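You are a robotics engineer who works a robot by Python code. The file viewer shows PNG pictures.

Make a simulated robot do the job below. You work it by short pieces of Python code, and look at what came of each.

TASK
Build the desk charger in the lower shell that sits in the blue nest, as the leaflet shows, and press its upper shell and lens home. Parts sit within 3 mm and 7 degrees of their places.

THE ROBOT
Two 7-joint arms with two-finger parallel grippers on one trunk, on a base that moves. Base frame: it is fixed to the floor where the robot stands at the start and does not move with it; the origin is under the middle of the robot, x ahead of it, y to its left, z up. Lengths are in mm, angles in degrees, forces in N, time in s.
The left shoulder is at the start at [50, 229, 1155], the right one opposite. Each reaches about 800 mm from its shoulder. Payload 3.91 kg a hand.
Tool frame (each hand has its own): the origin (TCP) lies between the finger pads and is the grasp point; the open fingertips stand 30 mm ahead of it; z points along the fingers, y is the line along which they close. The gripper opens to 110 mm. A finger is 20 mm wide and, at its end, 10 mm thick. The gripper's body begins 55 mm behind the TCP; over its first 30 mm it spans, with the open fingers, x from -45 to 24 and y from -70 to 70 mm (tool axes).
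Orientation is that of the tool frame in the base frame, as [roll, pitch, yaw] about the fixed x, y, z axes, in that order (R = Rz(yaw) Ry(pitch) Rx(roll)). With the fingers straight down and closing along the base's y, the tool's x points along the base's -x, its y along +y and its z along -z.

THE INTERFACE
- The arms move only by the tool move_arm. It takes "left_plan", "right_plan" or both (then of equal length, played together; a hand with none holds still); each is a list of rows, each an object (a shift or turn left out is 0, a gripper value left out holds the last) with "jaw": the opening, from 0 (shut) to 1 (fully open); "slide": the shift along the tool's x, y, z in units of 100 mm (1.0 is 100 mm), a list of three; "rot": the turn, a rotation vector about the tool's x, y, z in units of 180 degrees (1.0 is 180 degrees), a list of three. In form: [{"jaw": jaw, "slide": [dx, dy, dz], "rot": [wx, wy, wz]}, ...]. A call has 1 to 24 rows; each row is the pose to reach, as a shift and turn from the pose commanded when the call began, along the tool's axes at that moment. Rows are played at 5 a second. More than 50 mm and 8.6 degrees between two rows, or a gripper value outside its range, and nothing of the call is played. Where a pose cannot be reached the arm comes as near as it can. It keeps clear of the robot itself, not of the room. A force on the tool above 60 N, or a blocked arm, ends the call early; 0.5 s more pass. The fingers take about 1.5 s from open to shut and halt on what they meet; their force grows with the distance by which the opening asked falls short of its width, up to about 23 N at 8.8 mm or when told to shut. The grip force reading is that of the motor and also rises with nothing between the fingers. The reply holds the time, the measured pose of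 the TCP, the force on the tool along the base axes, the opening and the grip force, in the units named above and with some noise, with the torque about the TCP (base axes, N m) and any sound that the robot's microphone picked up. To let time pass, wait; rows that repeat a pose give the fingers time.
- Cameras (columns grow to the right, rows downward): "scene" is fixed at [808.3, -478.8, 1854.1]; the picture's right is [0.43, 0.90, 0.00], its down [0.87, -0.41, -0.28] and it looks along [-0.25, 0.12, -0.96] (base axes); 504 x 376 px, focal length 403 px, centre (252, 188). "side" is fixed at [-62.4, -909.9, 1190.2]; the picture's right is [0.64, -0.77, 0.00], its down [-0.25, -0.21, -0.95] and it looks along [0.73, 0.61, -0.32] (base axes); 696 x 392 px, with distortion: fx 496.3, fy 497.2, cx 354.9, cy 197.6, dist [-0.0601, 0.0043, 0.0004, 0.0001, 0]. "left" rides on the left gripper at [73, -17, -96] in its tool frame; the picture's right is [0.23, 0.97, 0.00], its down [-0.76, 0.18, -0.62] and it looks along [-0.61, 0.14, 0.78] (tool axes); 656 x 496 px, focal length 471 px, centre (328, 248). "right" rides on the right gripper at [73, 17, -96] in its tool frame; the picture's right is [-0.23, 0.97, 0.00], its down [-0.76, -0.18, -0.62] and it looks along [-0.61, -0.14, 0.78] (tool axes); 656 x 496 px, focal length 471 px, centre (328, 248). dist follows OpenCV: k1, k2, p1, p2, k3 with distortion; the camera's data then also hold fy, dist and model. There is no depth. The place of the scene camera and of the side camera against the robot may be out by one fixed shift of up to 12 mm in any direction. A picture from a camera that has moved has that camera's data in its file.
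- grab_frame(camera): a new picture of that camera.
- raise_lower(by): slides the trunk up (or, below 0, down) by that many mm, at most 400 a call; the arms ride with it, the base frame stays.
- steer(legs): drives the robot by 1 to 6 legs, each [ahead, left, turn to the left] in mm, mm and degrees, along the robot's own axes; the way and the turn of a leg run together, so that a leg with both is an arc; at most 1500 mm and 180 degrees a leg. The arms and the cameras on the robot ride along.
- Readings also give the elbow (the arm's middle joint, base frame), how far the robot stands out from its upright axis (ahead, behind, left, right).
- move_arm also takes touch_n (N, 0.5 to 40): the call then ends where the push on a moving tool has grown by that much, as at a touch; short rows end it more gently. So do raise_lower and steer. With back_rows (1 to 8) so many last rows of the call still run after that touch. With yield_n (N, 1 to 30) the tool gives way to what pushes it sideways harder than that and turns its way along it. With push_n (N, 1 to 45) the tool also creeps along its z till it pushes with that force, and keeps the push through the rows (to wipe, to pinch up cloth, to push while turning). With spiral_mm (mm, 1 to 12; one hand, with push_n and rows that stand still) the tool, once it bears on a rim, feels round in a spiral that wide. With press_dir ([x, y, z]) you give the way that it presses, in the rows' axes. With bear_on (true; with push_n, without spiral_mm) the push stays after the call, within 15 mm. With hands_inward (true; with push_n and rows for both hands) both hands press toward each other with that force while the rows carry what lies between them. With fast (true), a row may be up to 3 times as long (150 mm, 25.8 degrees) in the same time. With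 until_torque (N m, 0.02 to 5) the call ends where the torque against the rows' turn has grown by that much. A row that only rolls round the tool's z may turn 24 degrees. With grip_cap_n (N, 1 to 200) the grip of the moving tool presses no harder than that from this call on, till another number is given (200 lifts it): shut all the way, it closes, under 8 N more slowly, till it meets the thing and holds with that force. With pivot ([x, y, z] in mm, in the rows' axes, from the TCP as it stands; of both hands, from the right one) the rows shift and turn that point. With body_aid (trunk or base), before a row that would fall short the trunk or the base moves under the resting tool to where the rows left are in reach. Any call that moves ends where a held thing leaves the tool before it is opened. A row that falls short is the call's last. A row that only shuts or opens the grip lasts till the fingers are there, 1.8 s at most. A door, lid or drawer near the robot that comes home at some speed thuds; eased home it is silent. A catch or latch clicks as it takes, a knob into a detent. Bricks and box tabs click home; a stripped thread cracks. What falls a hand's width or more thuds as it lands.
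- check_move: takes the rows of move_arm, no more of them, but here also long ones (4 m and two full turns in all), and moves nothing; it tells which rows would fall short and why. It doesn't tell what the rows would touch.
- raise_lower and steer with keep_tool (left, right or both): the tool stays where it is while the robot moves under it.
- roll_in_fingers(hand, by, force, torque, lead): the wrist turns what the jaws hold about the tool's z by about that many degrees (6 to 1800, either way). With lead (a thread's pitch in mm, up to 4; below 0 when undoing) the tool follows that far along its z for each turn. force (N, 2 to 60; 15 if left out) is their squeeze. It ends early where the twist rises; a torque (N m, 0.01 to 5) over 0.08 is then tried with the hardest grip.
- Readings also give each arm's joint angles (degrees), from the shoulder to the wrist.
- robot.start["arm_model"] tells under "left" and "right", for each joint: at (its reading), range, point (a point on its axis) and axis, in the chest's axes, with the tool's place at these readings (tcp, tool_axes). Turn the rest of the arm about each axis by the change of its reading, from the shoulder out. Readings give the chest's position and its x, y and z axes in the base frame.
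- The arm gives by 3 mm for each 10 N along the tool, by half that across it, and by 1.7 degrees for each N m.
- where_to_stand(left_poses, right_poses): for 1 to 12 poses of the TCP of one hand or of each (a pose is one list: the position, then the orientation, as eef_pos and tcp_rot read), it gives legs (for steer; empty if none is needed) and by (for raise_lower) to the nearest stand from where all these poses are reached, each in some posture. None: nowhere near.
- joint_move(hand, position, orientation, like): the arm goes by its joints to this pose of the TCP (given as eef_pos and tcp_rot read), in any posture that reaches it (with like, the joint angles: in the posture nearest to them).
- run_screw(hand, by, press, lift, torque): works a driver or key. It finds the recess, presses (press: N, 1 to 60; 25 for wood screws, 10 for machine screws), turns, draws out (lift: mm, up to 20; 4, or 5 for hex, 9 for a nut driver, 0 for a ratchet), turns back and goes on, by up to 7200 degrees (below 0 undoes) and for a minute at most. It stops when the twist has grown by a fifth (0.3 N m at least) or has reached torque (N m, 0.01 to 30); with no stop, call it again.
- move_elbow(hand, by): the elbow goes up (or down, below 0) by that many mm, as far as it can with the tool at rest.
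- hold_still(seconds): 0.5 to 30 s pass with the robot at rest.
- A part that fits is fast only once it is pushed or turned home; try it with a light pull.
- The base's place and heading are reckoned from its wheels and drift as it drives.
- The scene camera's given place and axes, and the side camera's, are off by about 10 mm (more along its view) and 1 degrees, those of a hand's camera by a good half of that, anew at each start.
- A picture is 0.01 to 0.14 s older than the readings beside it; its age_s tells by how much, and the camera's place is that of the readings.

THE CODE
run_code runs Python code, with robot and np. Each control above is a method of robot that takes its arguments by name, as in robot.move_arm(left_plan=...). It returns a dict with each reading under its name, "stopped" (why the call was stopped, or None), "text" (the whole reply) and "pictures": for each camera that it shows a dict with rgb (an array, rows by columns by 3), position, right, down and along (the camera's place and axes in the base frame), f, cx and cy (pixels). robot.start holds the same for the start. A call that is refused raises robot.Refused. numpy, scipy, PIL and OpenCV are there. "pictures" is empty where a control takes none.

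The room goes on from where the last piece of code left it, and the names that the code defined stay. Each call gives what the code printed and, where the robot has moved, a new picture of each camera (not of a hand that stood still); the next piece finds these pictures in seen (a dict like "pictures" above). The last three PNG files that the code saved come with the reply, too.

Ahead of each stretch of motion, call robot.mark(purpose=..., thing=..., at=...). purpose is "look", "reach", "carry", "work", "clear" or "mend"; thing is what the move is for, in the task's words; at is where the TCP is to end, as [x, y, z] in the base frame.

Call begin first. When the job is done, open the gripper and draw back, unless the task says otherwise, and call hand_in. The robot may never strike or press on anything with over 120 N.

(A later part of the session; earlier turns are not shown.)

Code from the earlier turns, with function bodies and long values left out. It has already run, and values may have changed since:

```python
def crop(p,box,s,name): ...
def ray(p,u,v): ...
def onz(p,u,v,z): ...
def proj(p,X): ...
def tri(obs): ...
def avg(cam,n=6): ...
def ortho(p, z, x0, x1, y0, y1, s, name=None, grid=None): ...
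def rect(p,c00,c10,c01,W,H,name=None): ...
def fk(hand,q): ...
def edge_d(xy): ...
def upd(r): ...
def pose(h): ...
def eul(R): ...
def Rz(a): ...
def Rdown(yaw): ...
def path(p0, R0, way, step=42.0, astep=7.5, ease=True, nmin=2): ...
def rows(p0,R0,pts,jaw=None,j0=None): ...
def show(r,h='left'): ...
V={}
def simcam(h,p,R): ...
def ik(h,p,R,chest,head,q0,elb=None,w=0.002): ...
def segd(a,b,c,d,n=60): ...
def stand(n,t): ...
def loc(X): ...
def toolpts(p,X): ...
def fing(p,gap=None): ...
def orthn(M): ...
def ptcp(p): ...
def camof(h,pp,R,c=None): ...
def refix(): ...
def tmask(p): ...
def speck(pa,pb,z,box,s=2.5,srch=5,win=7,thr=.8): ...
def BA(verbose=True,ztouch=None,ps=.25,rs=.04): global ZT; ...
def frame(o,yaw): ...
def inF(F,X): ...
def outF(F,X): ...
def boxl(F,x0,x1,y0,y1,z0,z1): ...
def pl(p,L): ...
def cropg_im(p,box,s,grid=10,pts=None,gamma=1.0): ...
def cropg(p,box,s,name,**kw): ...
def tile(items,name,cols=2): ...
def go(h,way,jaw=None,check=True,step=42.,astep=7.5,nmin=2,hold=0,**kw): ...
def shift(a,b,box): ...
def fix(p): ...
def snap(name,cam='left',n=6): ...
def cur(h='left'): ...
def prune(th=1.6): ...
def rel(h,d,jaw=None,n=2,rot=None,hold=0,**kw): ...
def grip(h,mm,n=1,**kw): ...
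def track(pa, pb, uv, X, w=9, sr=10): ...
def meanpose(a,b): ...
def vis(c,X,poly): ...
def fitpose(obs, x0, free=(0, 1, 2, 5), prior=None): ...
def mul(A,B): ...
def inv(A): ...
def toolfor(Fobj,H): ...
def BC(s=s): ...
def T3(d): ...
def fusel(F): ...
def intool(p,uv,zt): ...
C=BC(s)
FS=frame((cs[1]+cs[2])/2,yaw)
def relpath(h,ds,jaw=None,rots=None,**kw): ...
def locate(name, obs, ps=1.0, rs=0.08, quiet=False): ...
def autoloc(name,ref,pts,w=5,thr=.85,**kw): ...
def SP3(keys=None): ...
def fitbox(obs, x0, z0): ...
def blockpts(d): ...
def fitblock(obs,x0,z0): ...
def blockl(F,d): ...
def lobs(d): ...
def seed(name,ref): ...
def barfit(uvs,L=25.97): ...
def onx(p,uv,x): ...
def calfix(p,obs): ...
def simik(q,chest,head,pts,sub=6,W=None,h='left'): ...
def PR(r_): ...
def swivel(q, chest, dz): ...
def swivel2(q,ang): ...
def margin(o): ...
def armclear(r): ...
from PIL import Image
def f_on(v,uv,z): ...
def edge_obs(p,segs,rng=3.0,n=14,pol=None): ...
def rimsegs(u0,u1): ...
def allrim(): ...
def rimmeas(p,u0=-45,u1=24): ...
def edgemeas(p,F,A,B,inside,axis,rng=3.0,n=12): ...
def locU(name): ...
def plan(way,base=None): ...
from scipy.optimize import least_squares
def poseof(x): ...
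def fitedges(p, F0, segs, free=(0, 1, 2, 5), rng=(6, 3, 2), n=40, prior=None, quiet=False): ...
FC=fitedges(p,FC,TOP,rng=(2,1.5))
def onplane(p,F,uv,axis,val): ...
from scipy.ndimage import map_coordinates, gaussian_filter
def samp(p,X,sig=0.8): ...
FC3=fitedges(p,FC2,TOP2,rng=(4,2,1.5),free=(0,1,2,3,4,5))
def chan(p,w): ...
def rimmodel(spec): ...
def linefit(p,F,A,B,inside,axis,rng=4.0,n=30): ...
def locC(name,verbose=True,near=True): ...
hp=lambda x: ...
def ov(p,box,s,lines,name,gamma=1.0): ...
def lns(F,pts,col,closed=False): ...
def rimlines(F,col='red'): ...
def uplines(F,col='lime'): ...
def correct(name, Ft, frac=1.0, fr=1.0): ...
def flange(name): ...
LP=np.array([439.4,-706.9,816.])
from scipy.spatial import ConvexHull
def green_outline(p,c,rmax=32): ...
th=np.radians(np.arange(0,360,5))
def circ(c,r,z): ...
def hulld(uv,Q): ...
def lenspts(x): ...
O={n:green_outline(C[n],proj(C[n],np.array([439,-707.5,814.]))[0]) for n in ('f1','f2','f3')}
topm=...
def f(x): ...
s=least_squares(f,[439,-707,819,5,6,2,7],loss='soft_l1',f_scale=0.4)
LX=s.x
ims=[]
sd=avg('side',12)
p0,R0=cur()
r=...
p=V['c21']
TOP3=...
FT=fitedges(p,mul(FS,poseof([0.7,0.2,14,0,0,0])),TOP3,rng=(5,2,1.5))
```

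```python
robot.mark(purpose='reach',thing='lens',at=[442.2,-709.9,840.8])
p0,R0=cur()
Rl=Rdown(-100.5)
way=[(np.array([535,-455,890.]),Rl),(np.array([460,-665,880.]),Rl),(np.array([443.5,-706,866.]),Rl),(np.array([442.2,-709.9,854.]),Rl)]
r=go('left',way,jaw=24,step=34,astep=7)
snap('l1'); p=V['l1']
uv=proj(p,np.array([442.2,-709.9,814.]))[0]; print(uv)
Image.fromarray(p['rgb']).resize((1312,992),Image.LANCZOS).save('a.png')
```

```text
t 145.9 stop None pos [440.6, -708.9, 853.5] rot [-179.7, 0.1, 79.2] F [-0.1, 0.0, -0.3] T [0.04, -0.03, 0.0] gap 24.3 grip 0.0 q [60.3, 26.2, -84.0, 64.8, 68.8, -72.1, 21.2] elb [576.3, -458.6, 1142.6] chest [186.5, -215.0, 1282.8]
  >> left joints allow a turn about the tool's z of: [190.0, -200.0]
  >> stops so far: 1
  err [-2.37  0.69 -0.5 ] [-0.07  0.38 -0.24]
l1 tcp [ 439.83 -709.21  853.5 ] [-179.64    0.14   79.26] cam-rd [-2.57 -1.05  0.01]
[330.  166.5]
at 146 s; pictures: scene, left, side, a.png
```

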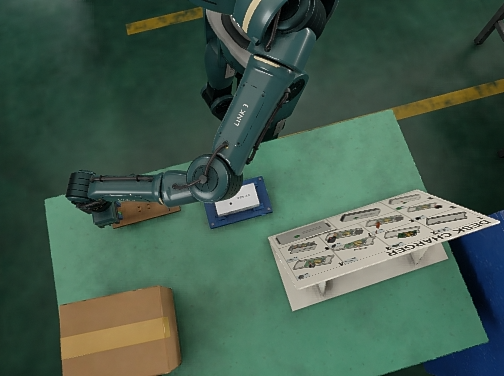

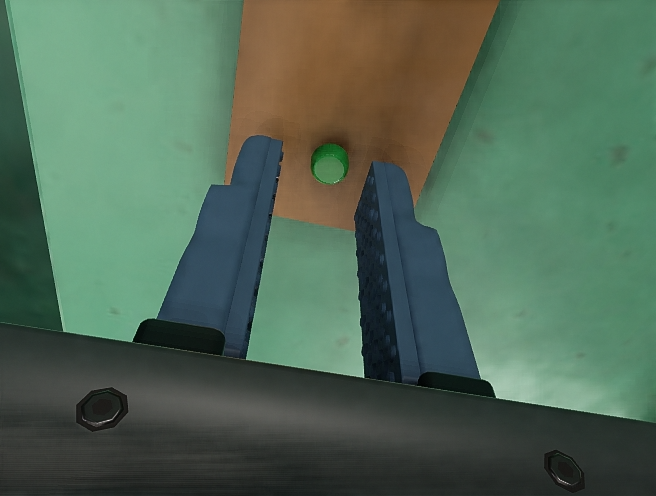

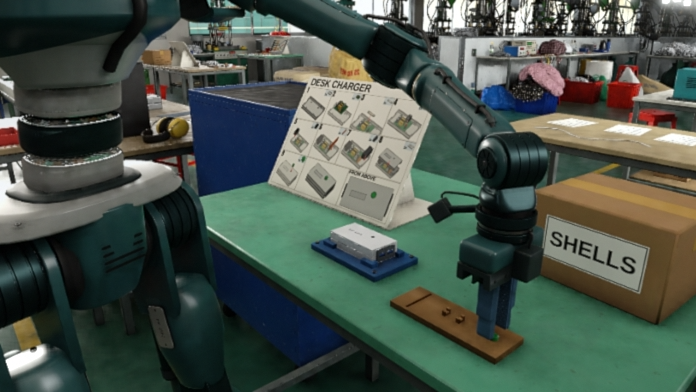

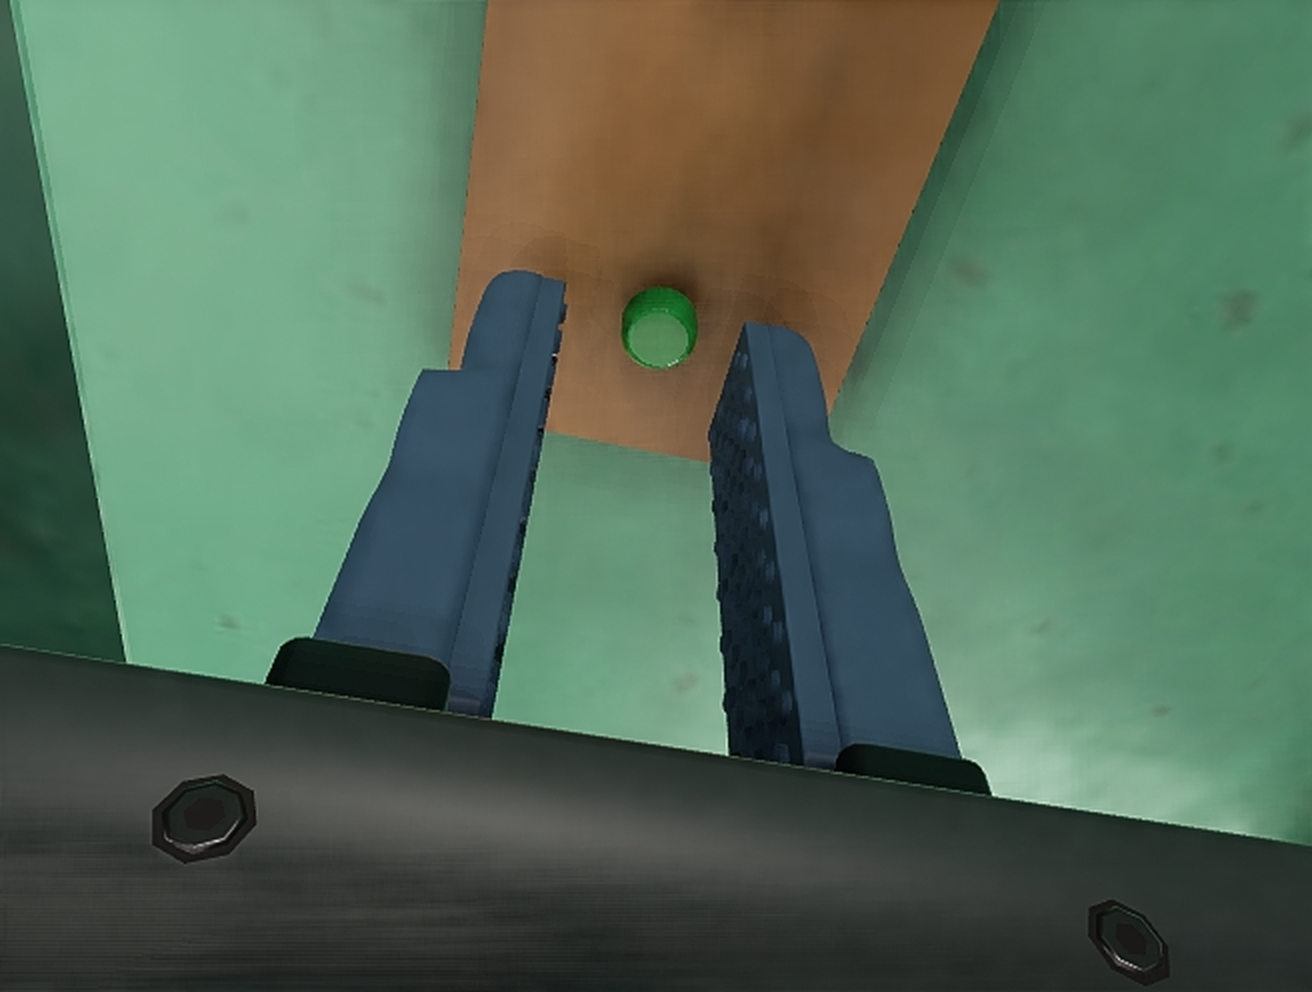

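```python
C['l1']=V['l1']
O['l1']=green_outline(V['l1'],(330,164))
def f(x):
    e=[hulld(proj(C[n],lenspts(x)),O[n]) for n in O]
    e+=[2*hulld(proj(C[n],circ(x[:2],x[3],x[2])),np.array(topm[n])) for n in topm]
    return np.concatenate(e)
s=least_squares(f,LX,loss='soft_l1',f_scale=0.4); print(np.round(s.x,2),np.sqrt(np.mean(s.fun**2)), 'bottom',s.x[2]-s.x[6]); LX=s.x
# board width
FB=frame(np.array([442.,-709.5,809.9]),-100.5)
for n,segs in (('l1',[(-45,-5),(-45,0)]),('f1',[(-120,15),(-60,-30)])):
    p=C[n]; pb=chan(p,(1,-1,0))
    a=linefit(pb,FB,(segs[0][0],-30,0),(segs[0][1],-30,0),(0,1,0),1,rng=14); b=linefit(pb,FB,(segs[1][0],30,0),(segs[1][1],30,0),(0,-1,0),1,rng=14)
    print(n,a,b)
p=C['f1']
print([np.round(inF(FB,onz(p,*uv,809.9)),1) for uv in ((84,171),(570.5,123),(498,252))])
for z in (809.4,809.9,810.4,810.9):
    s2=least_squares(lambda y:hulld(proj(V['l1'],lenspts([y[0],y[1],z+LX[6],LX[3],y[2],LX[5],LX[6]])),O['l1']),[442,-709,5.8],loss='soft_l1',f_scale=0.4)
    print(z,np.round(s2.x,2),np.round(inF(V['l1']['tcp'],np.r_[s2.x[:2],z]),2))
cropg(V['l1'],(305,138,355,188),18,'a.png',gamma=0.8)
```

```text
[ 442.16 -709.89  816.57    4.82    5.77    1.54    5.79] 0.4693808095668761 bottom 810.7839121044532
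l1 {'at': -21.3, 'val': -31.71, 'deg': 0.06, 'n': 25} {'at': -22.2, 'val': 32.09, 'deg': 0.03, 'n': 30}
f1 {'at': -52.6, 'val': -33.94, 'deg': 0.03, 'n': 29} {'at': -48.1, 'val': 32.24, 'deg': 0.07, 'n': 23}
[array([25.5, 32.3,  0. ]), array([-152.4,  -31.6,    0. ]), array([-153.8,   31.2,    0. ])]
809.4 [ 442.17 -710.49    5.88] [-0.71  2.81 44.09]
809.9 [ 442.16 -710.22    5.86] [-0.45  2.75 43.59]
810.4 [ 442.16 -709.95    5.83] [-0.19  2.69 43.09]
810.9 [ 442.15 -709.69    5.81] [ 0.07  2.64 42.59]
at 146 s; pictures: a.png
```

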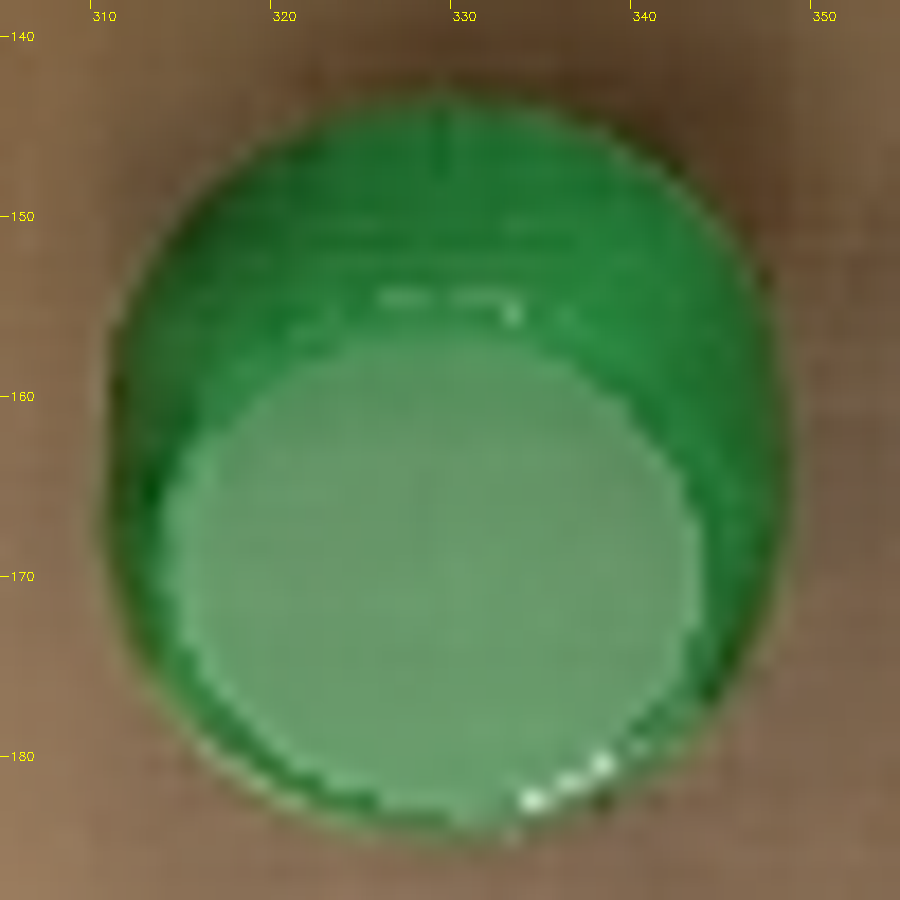

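```python
g=np.array([442.16,-710.1,840.4])
r=go('left',[(g+[0,0,7],Rl),(g+[0,0,2.5],Rl),(g,Rl)],jaw=19,step=5,astep=5,touch_n=3)
snap('l2')
def lensfit(name,zb=None):
    p=V[name]; pb=chan(p,(1,-1,0))
    a=linefit(pb,FB,(-45,-32,0),(-18,-32,0),(0,1,0),1,rng=8); b=linefit(pb,FB,(-45,32,0),(-12,32,0),(0,-1,0),1,rng=8)
    w=b['val']-a['val']; h=p['position'][2]-809.9
    print('board w',round(w,2),'=> tips over board (if w=63.8/64.0)',[round(p['tcp'][0][2]-30-(809.9+h*(1-W/w)),2) for W in (63.8,64.0)])
lensfit('l2')
p=V['l2']; uv=proj(p,np.array([442.16,-710,813.5]))[0]; O2=green_outline(p,uv,rmax=30)
for z in (809.9,810.4):
    s2=least_squares(lambda y:hulld(proj(p,lenspts([y[0],y[1],z+LX[6],LX[3],y[2],LX[5],LX[6]])),O2),[442,-709,5.8],loss='cauchy',f_scale=0.4)
    print(z,np.round(s2.x,2),np.round(inF(p['tcp'],np.r_[s2.x[:2],z]),2))
cropg(p,(270,125,390,235),9,'a.png',gamma=0.8)
```

```text
t 147.2 stop None pos [441.0, -710.2, 841.6] rot [179.7, -0.1, 79.3] F [0.0, 0.4, -0.4] T [0.0, 0.01, -0.01] gap 19.4 grip 0.0 q [59.4, 24.8, -84.3, 61.9, 68.2, -71.1, 20.2] elb [567.4, -459.3, 1133.9] chest [186.4, -215.0, 1282.8]
  >> left joints allow a turn about the tool's z of: [190.0, -160.0]
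  >> stops so far: 1
  err [-1.09 -1.01  1.14] [ 0.07 -0.3  -0.24]
l2 tcp [ 441.07 -711.11  841.54] [179.72  -0.12  79.26] cam-rd [ 0.23 -3.05 -0.2 ]
board w 64.03 => tips over board (if w=63.8/64.0) [np.float64(1.2), np.float64(1.58)]
809.9 [ 441.69 -711.16    5.91] [ 0.01  0.46 31.64]
810.4 [ 441.68 -710.87    5.88] [ 0.29  0.41 31.14]
at 147 s; pictures: scene, left, side, a.png
```

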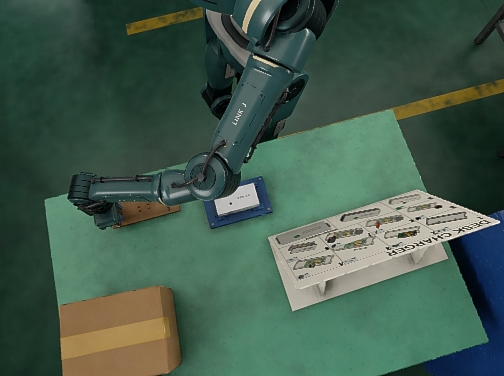

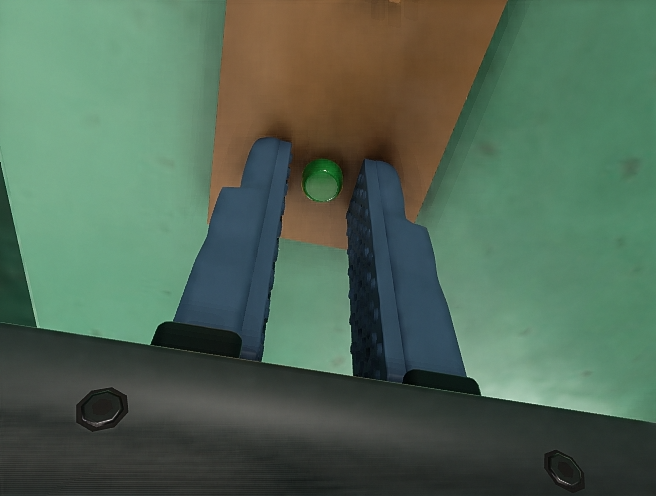

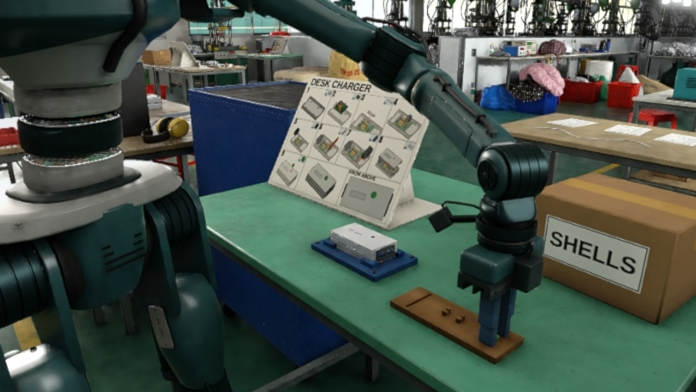

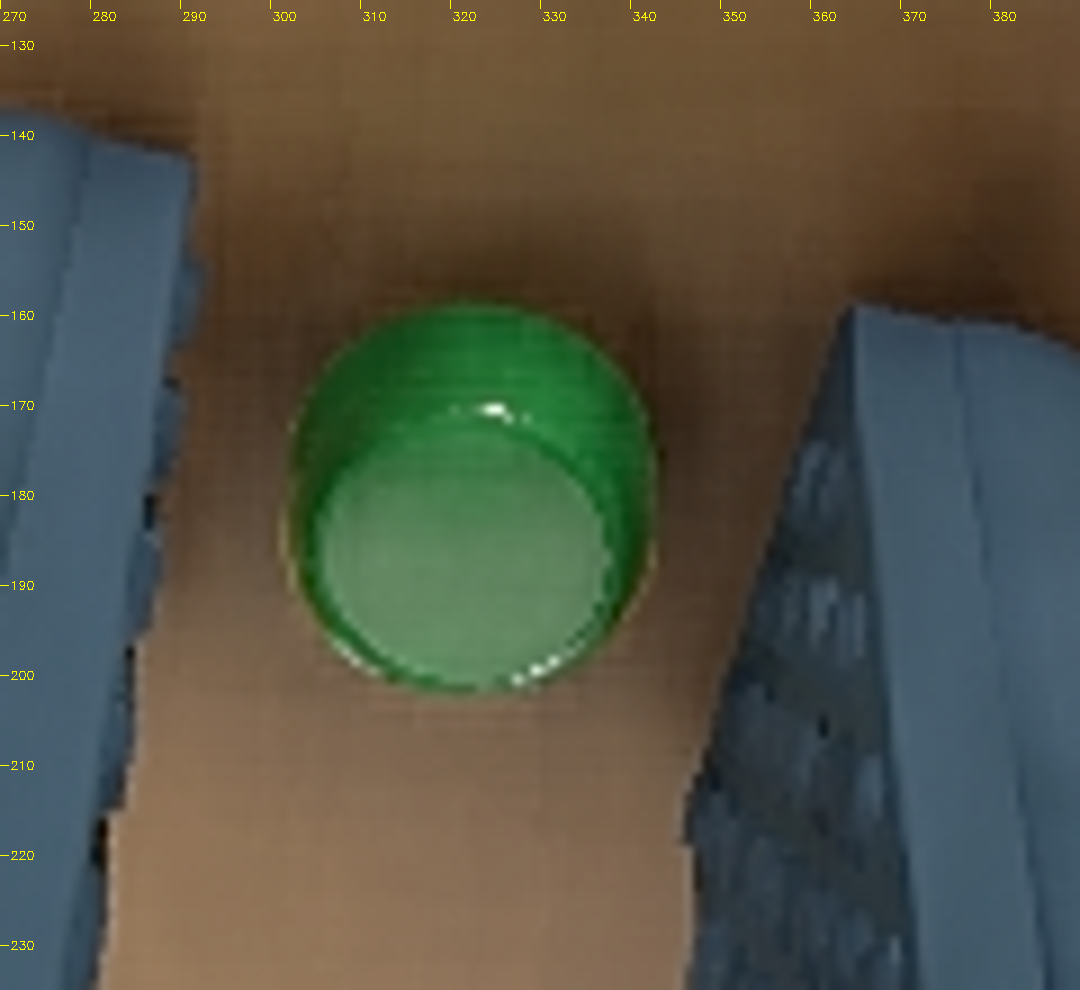

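```python
t=cur()[1]@np.array([0.0,0.3,0.95])
r=relpath('left',[t,t],touch_n=3)
r=grip('left',0,grip_cap_n=22)
snap('l3'); lensfit('l3')
p=V['l3']
cropg(p,(270,125,390,235),9,'a.png',gamma=0.7)
```

```text
t 147.8 stop None pos [441.3, -709.8, 839.8] rot [179.7, -0.1, 79.2] F [-0.1, -0.4, 0.4] T [0.03, 0.03, 0.02] gap 19.3 grip 0.1 q [59.3, 24.9, -84.3, 62.1, 68.1, -71.0, 20.3] elb [569.3, -461.4, 1136.0] chest [186.4, -214.9, 1282.8]
  >> left joints allow a turn about the tool's z of: [190.0, -160.0]
  >> stops so far: 1
  moved [ 0.16  1.09 -1.5 ] [-0.   -0.05 -0.06]
t 148.6 stop None pos [441.7, -709.9, 839.8] rot [179.7, -0.3, 79.5] F [0.3, 0.3, 0.2] T [-0.05, 0.02, -0.02] gap 10.5 grip 24.0 q [59.3, 25.0, -84.2, 62.1, 68.1, -71.0, 20.5] elb [569.3, -461.4, 1136.0] chest [186.4, -215.0, 1282.8]
  >> left joints allow a turn about the tool's z of: [190.0, -160.0]
  >> stops so far: 1
l3 tcp [ 442.24 -710.42  839.31] [179.75  -0.27  79.53] cam-rd [ 1.8  -1.75 -1.64]
board w 63.29 => tips over board (if w=63.8/64.0) [np.float64(0.38), np.float64(0.76)]
at 149 s; pictures: scene, left, side, a.png
```

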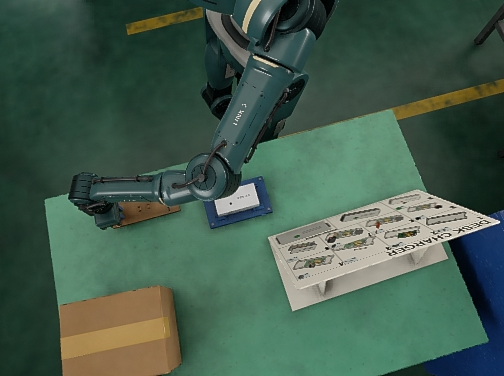

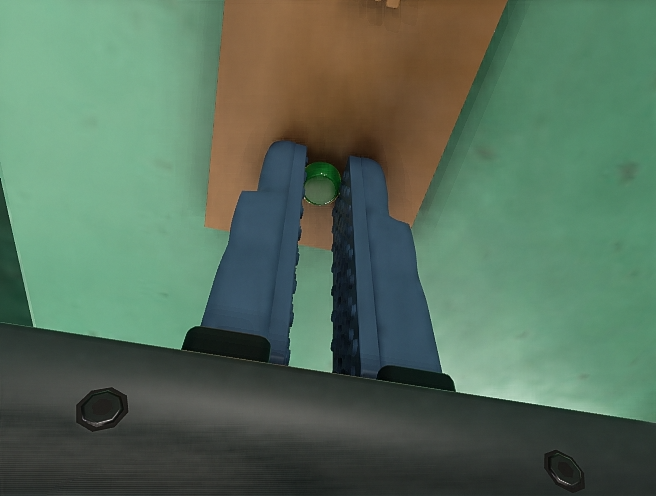

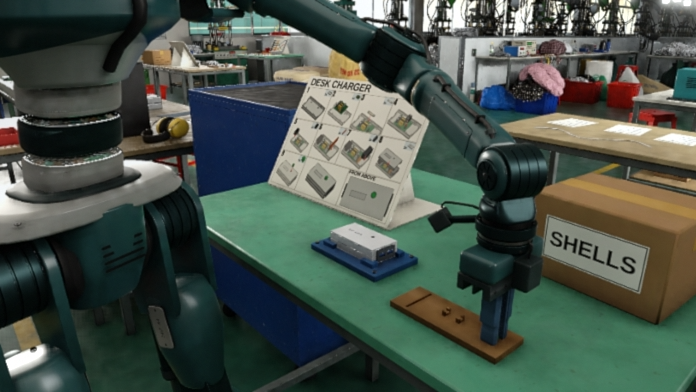

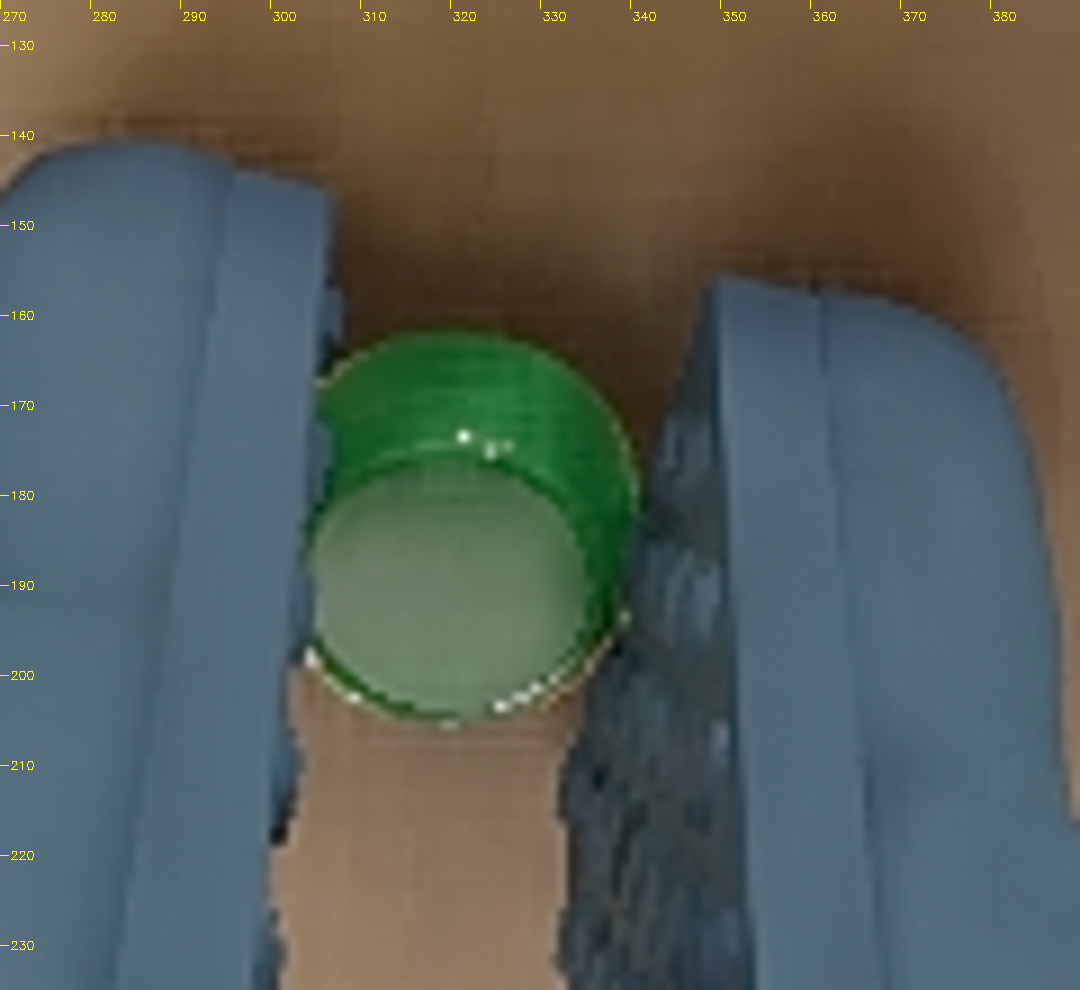

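```python
def holefit(p,F,c=(16.05,8.95)):
    im=gaussian_filter(p['rgb'].astype(float).mean(2),0.5); uv=proj(p,outF(F,np.array([c[0],c[1],0.])))[0]; P=[]
    for a in np.radians(np.arange(0,360,8)):
        s=np.arange(3,17,0.1); Q=uv[None]+s[:,None]*np.array([np.cos(a),np.sin(a)])
        v=map_coordinates(im,[Q[:,1]-.5,Q[:,0]-.5],order=1); hi=np.median(v[-15:])
        i=len(v)-1-np.argmax(v[::-1]<hi*0.72); P.append(onplane(p,F,Q[i],2,0)[:2])
    P=np.array(P); s=least_squares(lambda y:np.linalg.norm(P-y[:2],axis=1)-y[2],[c[0],c[1],3.4],loss='cauchy',f_scale=0.1); return np.round(s.x,2)
print(holefit(V['c1'],FC),holefit(V['c3'],FC3),holefit(V['c21'],FT))
hole=outF(FS,np.array([0.5+16.05,0.4+8.95,14.0]))
p0,R0=cur()
pt=hole+[0,0,30.6+15]
robot.mark(purpose='carry',thing='lens',at=(hole+[0,0,30.6]).tolist())
Rk=Rdown(-100.5)
way=[(p0+[0,0,4],R0),(p0+[0,0,10],R0),(p0+[0,0,20],R0),(p0+[6,16,44],Rk),(np.array([475,-630,900.]),Rk),(np.array([535,-480,900.]),Rk),(pt+[-3,-8,8],Rk),(pt,Rk)]
r=go('left',way,step=34,astep=7,hold=1)
snap('l4'); p=V['l4']
Image.fromarray(p['rgb']).resize((1312,992),Image.LANCZOS).save('a.png')
cropg(p,(270,115,390,225),9,'b.png',gamma=0.7)
```

```text
[16.    8.99  3.49] [16.04  8.97  3.52] [16.11  8.96  3.48]
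t 151.4 stop None pos [552.0, -437.4, 885.1] rot [-179.9, -0.1, 79.5] F [-0.3, -0.6, 0.2] T [0.01, 0.0, 0.0] gap 10.5 grip 22.4 q [45.9, 78.6, -88.1, 124.2, 56.9, -62.1, 34.8] elb [727.3, -242.7, 1223.9] chest [185.1, -214.2, 1279.8]
  >> left joints allow a turn about the tool's z of: [210.0, -140.0]
  >> stops so far: 1
  err [-0.53  0.17  0.13] [0.04 0.05 0.03]
l4 tcp [ 552.29 -437.71  885.06] [-179.95   -0.03   79.53] cam-rd [ 0.97 -1.04 -0.15]
at 151 s; pictures: scene, left, side, a.png, b.png
```

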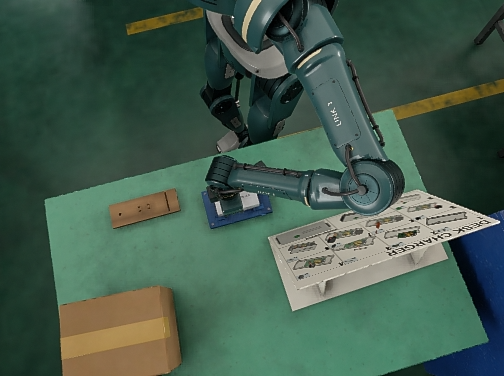

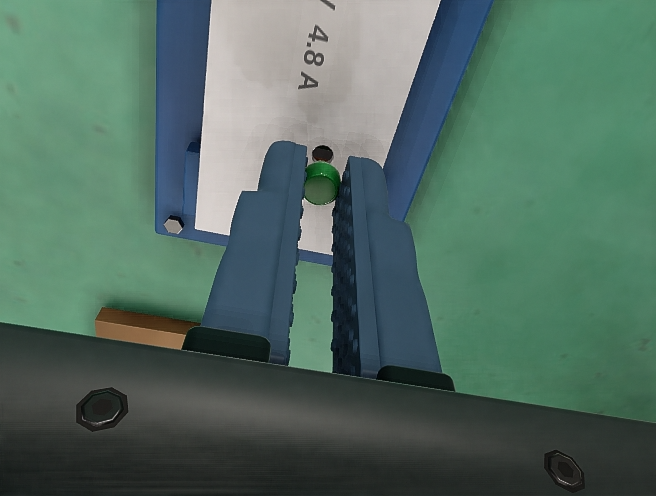

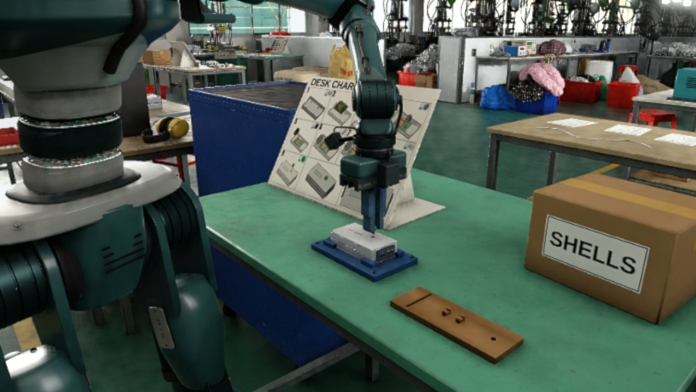

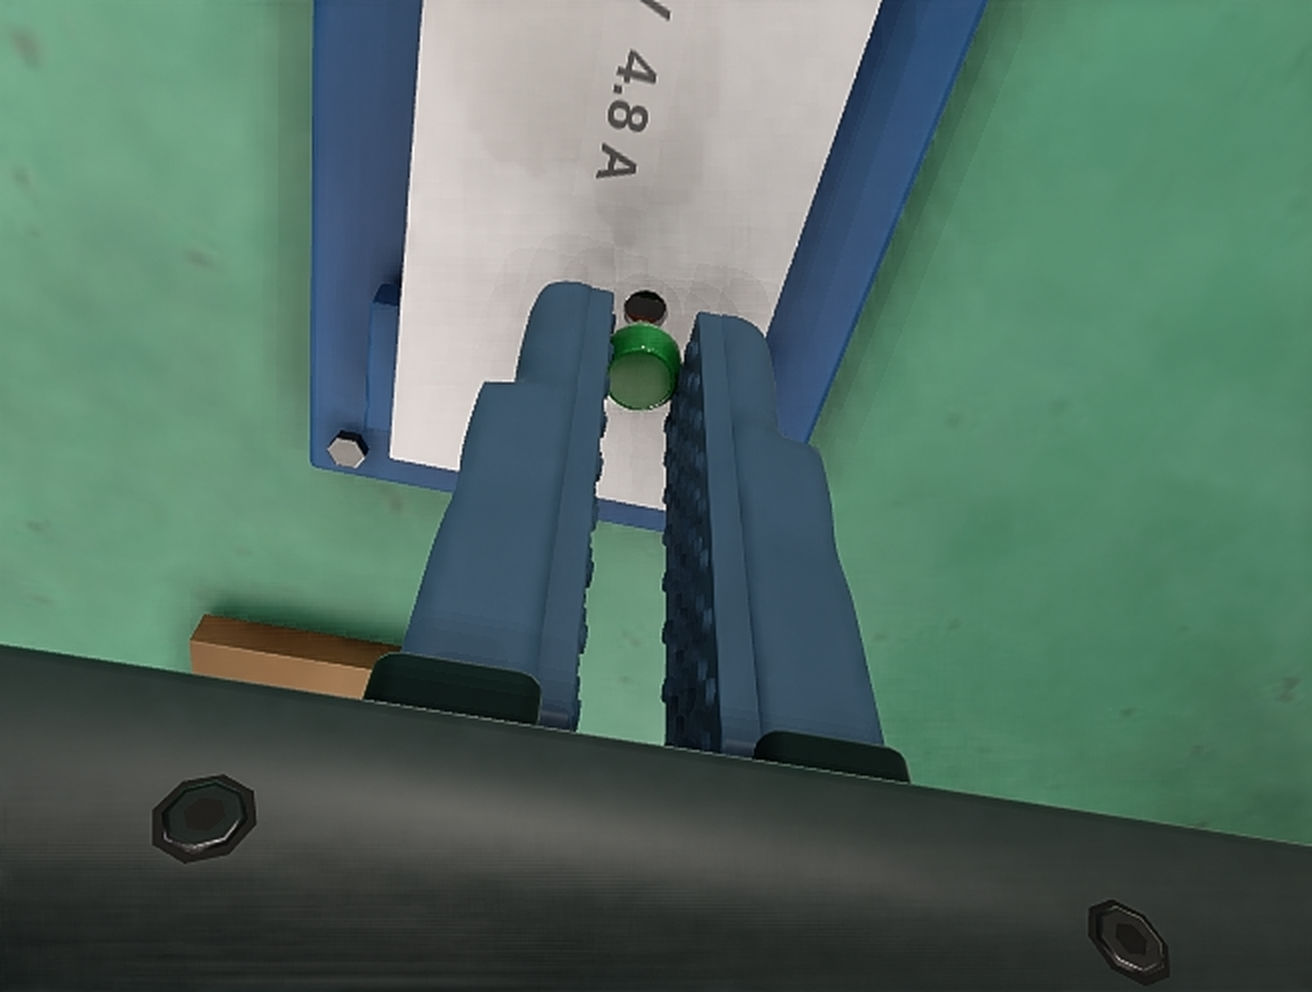

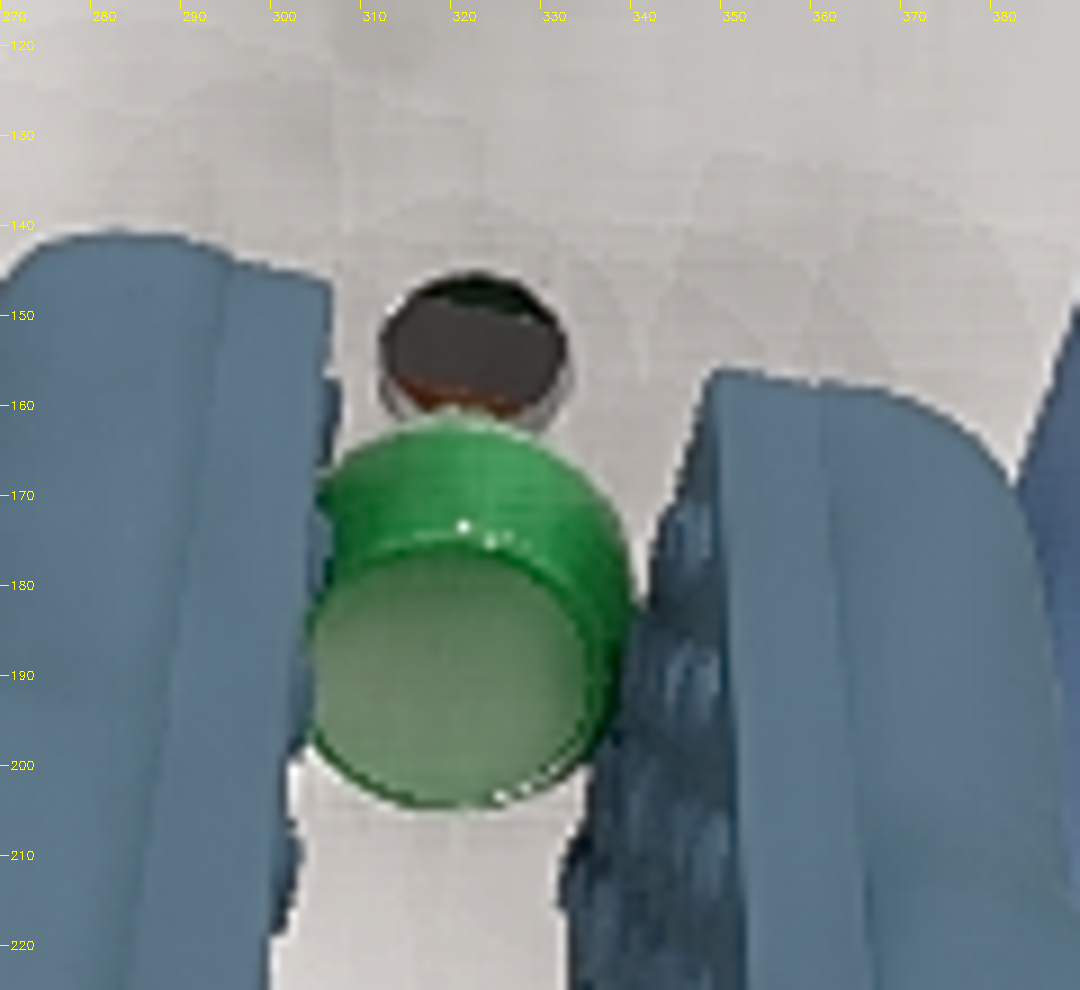

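```python
TOP4=[((-28,-29,0),(50,-29,0),(0,1,0)),((-32,29,0),(10,29,0),(0,-1,0)),((55,-27,0),(55,-17,0),(-1,0,0)),((55,8,0),(55,15,0),(-1,0,0))]
def lens_inhand(name,zb):
    p=V[name]; T=p['tcp']; Oo=green_outline(p,(320,183.5),rmax=27)
    ang=np.arange(0,360,6); m=((ang>=54)&(ang<=126))|((ang>=236)&(ang<=250))|((ang>=290)&(ang<=345))
    def model(y):
        P=np.vstack([circ(y[:2],4.75,zb-5.9),circ(y[:2],y[2],zb-4.3),circ(y[:2],y[2],zb)]); return proj(p,P@T[1].T+T[0])
    s=least_squares(lambda y:np.r_[hulld(model(y),Oo[m]),(y[2]-5.88)*3],[0,0,5.9],loss='cauchy',f_scale=0.4)
    top=inF(T,onz(p,319.3,190.3,T[0][2]-(zb-5.9)))
    return np.round(s.x,2),np.round(top,2),round(float(np.sqrt(np.mean(s.fun**2))),2)
for n in ('l3','l4'):
    for zb in (30.3,30.6,30.9): print(n,zb,lens_inhand(n,zb))
def locL(name,F0=None):
    p=V[name]
    F=fitedges(p,F0 or mul(FS,poseof([0.5,0.4,14,0,0,0])),TOP4,rng=(6,2,1.5))
    h=outF(F,np.array([16.04,8.97,0])); ht=inF(p['tcp'],h)
    print(name,'hole in tool',np.round(ht,2)); return F,h
F4,h4_=locL('l4')
p=V['l4']
print('hole near edge',np.round(onplane(p,F4,(322.5,145.2),2,0),2),'left',np.round(onplane(p,F4,(312,155.5),2,0),2),'right',np.round(onplane(p,F4,(333.6,155.5),2,0),2))
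P=circ((16.04,8.97),3.5,0)@F4[1].T+F4[0]
ov(p,(295,135,350,210),14,[(P[i],P[i+1],'red') for i in range(0,len(P)-1,2)],'a.png',gamma=0.8)
sd=avg('side',12); Image.fromarray(np.clip(sd['rgb'],0,255).astype(np.uint8)[210:255,345:405]).resize((1200,900),Image.BICUBIC).save('b.png')
```

```text
l3 30.3 (array([-0.33, -0.13,  5.97]), array([-0.24, -0.27, 24.4 ]), 0.46)
l3 30.6 (array([-0.51, -0.1 ,  5.99]), array([-0.42, -0.24, 24.7 ]), 0.46)
l3 30.9 (array([-0.68, -0.07,  6.01]), array([-0.6, -0.2, 25. ]), 0.46)
l4 30.3 (array([-0.4 , -0.22,  5.77]), array([-0.24, -0.27, 24.4 ]), 0.37)
l4 30.6 (array([-0.57, -0.2 ,  5.79]), array([-0.42, -0.24, 24.7 ]), 0.38)
l4 30.9 (array([-0.74, -0.21,  5.84]), array([-0.6, -0.2, 25. ]), 0.38)
  fit [ 546.5  -420.19  839.82] [   0.      0.   -100.46] res [(35, -0.01), (35, -0.02), (8, -0.03), (5, -0.02)] rms 0.08
l4 hole in tool [ 0.12  0.14 45.24]
hole near edge [12.6  8.2  0. ] left [16.85  5.74  0.  ] right [15.24 12.42  0.  ]
at 151 s; pictures: a.png, b.png
```

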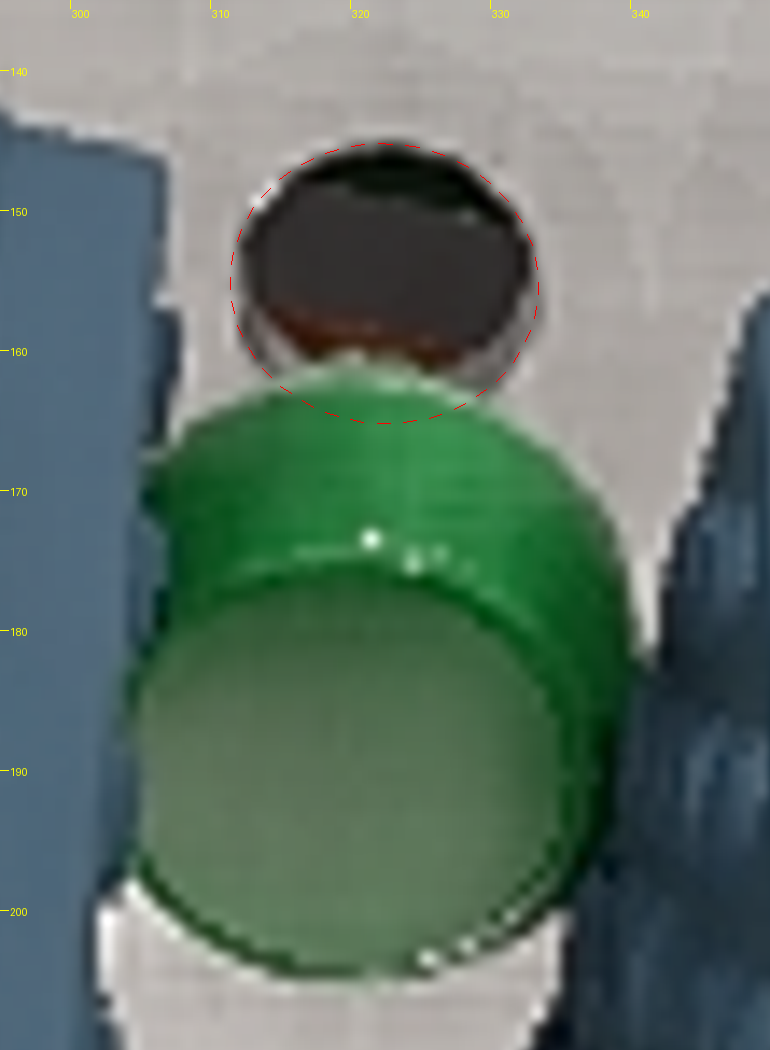

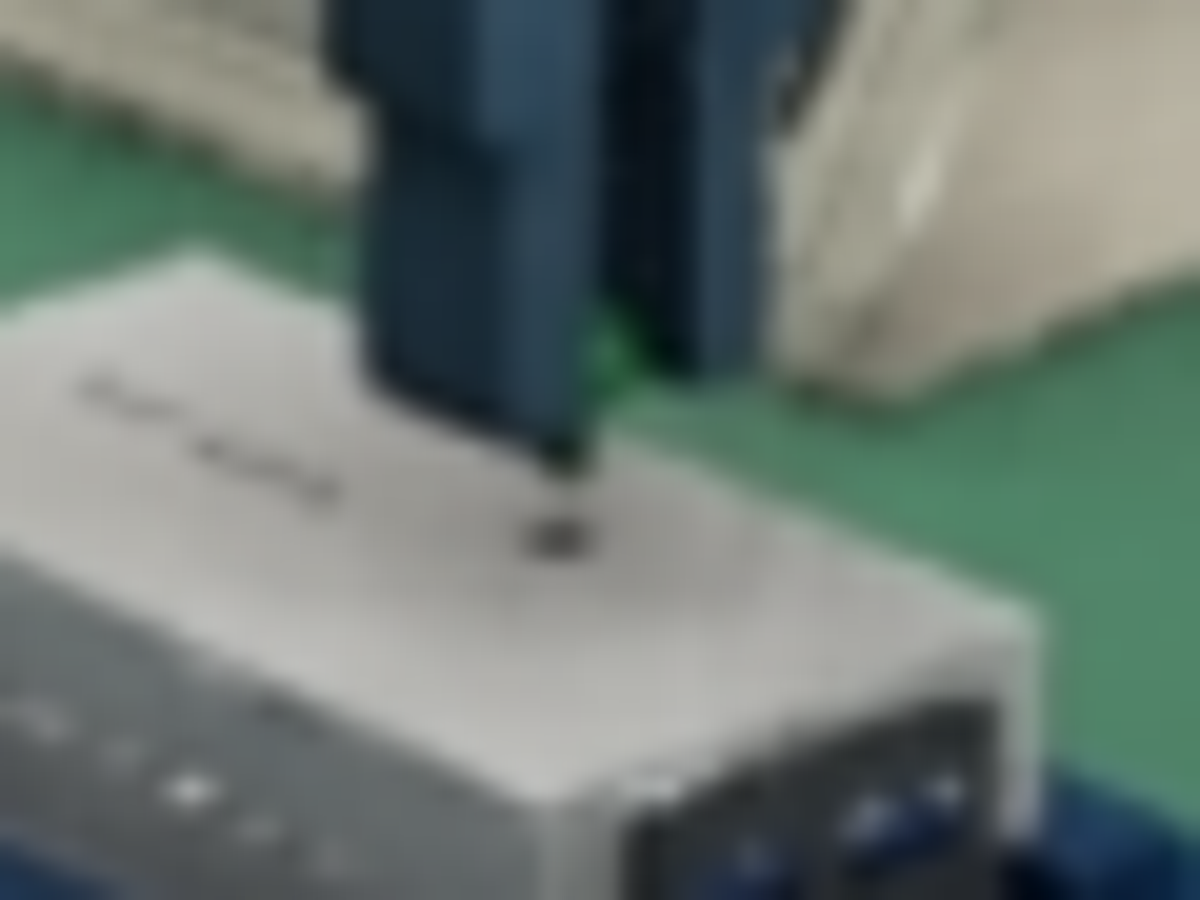

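```python
R0=cur()[1]
t=R0@np.array([0.5,0.28,0])
r=relpath('left',[t*0.6+[0,0,-2],t+[0,0,-4],t+[0,0,-5.2]],touch_n=3)
snap('l5'); F5,h5_=locL('l5')
p=V['l5']
print('lens axis at hole depth (tool):',(-0.5,-0.17),' world off',np.round(FS[1].T@(outF(p['tcp'],np.array([-0.5,-0.17,38]))-h5_),2))
P=circ((16.04,8.97),3.5,0)@F5[1].T+F5[0]
ov(p,(295,135,350,210),14,[(P[i],P[i+1],'red') for i in range(0,len(P)-1,2)],'a.png',gamma=0.8)
```

```text
t 152.4 stop None pos [553.4, -436.4, 880.2] rot [180.0, -0.1, 79.5] F [0.1, 0.3, 0.6] T [0.01, 0.0, 0.02] gap 10.5 grip 22.6 q [45.4, 78.2, -88.3, 123.4, 56.3, -61.5, 34.9] elb [720.5, -241.8, 1220.8] chest [185.0, -214.1, 1279.8]
  >> left joints allow a turn about the tool's z of: [210.0, -140.0]
  >> stops so far: 1
  moved [ 1.26  0.75 -5.1 ] [ 0.02 -0.09  0.  ]
l5 tcp [ 553.55 -436.96  879.96] [179.97  -0.06  79.53] cam-rd [ 0.5  -1.86 -0.81]
  fit [ 546.99 -420.05  839.83] [   0.      0.   -100.46] res [(36, 0.0), (35, -0.02), (8, 0.02), (4, -0.01)] rms 0.06
l5 hole in tool [-0.64 -0.57 40.13]
lens axis at hole depth (tool): (-0.5, -0.17)  world off [-0.14  0.4   2.13]
at 152 s; pictures: scene, left, side, a.png
```

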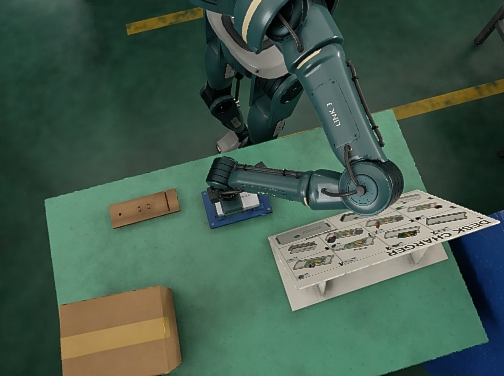

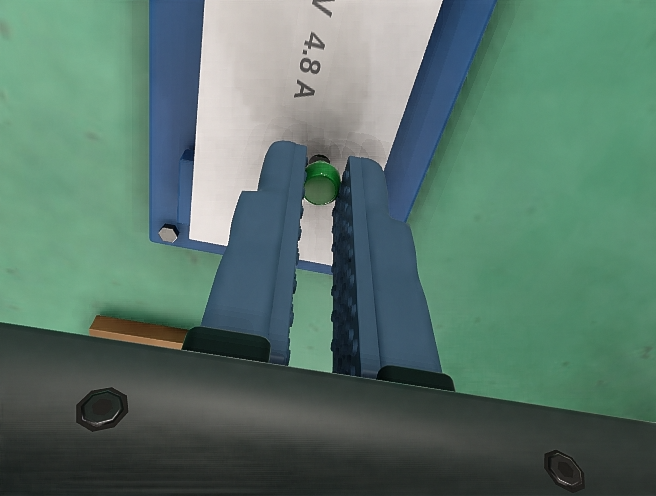

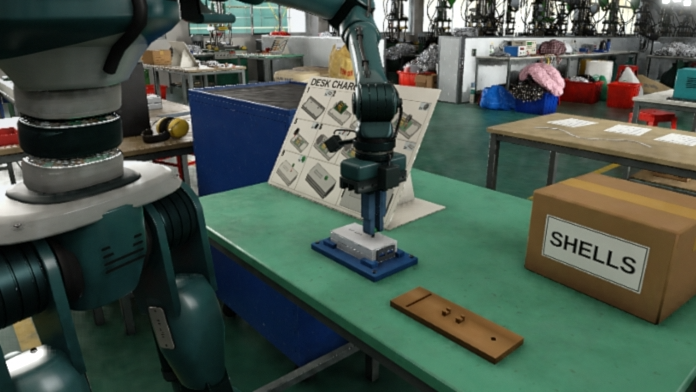

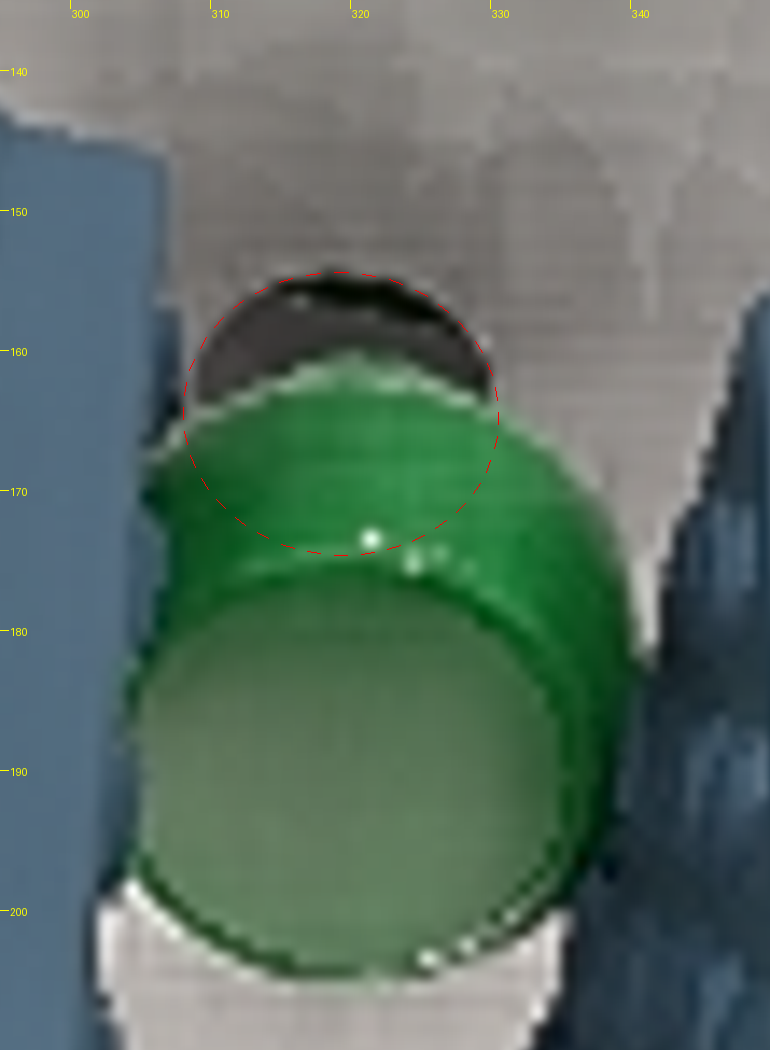

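```python
t=FS[1]@np.array([0.0,-0.15,0])
r=relpath('left',[t+[0,0,-z] for z in (1.2,2.4,3.6,5,6.5,8,9.2,10.2)],touch_n=4)
snap('l6'); F6,h6_=locL('l6')
p=V['l6']; print(lens_inhand('l6',30.6))
ov(p,(295,135,350,210),14,[],'a.png',gamma=0.8)
```

```text
t 154.2 stop None pos [552.0, -437.7, 870.8] rot [180.0, -0.2, 79.5] F [0.9, 0.9, 2.8] T [0.06, -0.06, 0.02] gap 10.5 grip 23.0 q [44.5, 77.1, -88.7, 122.1, 55.4, -60.6, 35.1] elb [723.3, -246.3, 1214.4] chest [184.9, -213.9, 1279.9]
  >> left joints allow a turn about the tool's z of: [210.0, -140.0]
  >> heard: snap
  >> stops so far: 1
  moved [-1.62 -0.58 -9.16] [0.08 0.05 0.02]
l6 tcp [ 551.93 -437.54  870.8 ] [-179.97   -0.13   79.55] cam-rd [-0.24  0.55  0.01]
  fit [ 545.84 -420.53  839.69] [   0.      0.   -100.43] res [(37, 0.01), (35, 0.01), (8, -0.0), (4, 0.05)] rms 0.07
l6 hole in tool [-0.48 -0.08 31.11]
(array([-0.6 , -0.01,  5.86]), array([-0.42, -0.24, 24.7 ]), 0.66)
at 154 s; pictures: scene, left, side, a.png
```

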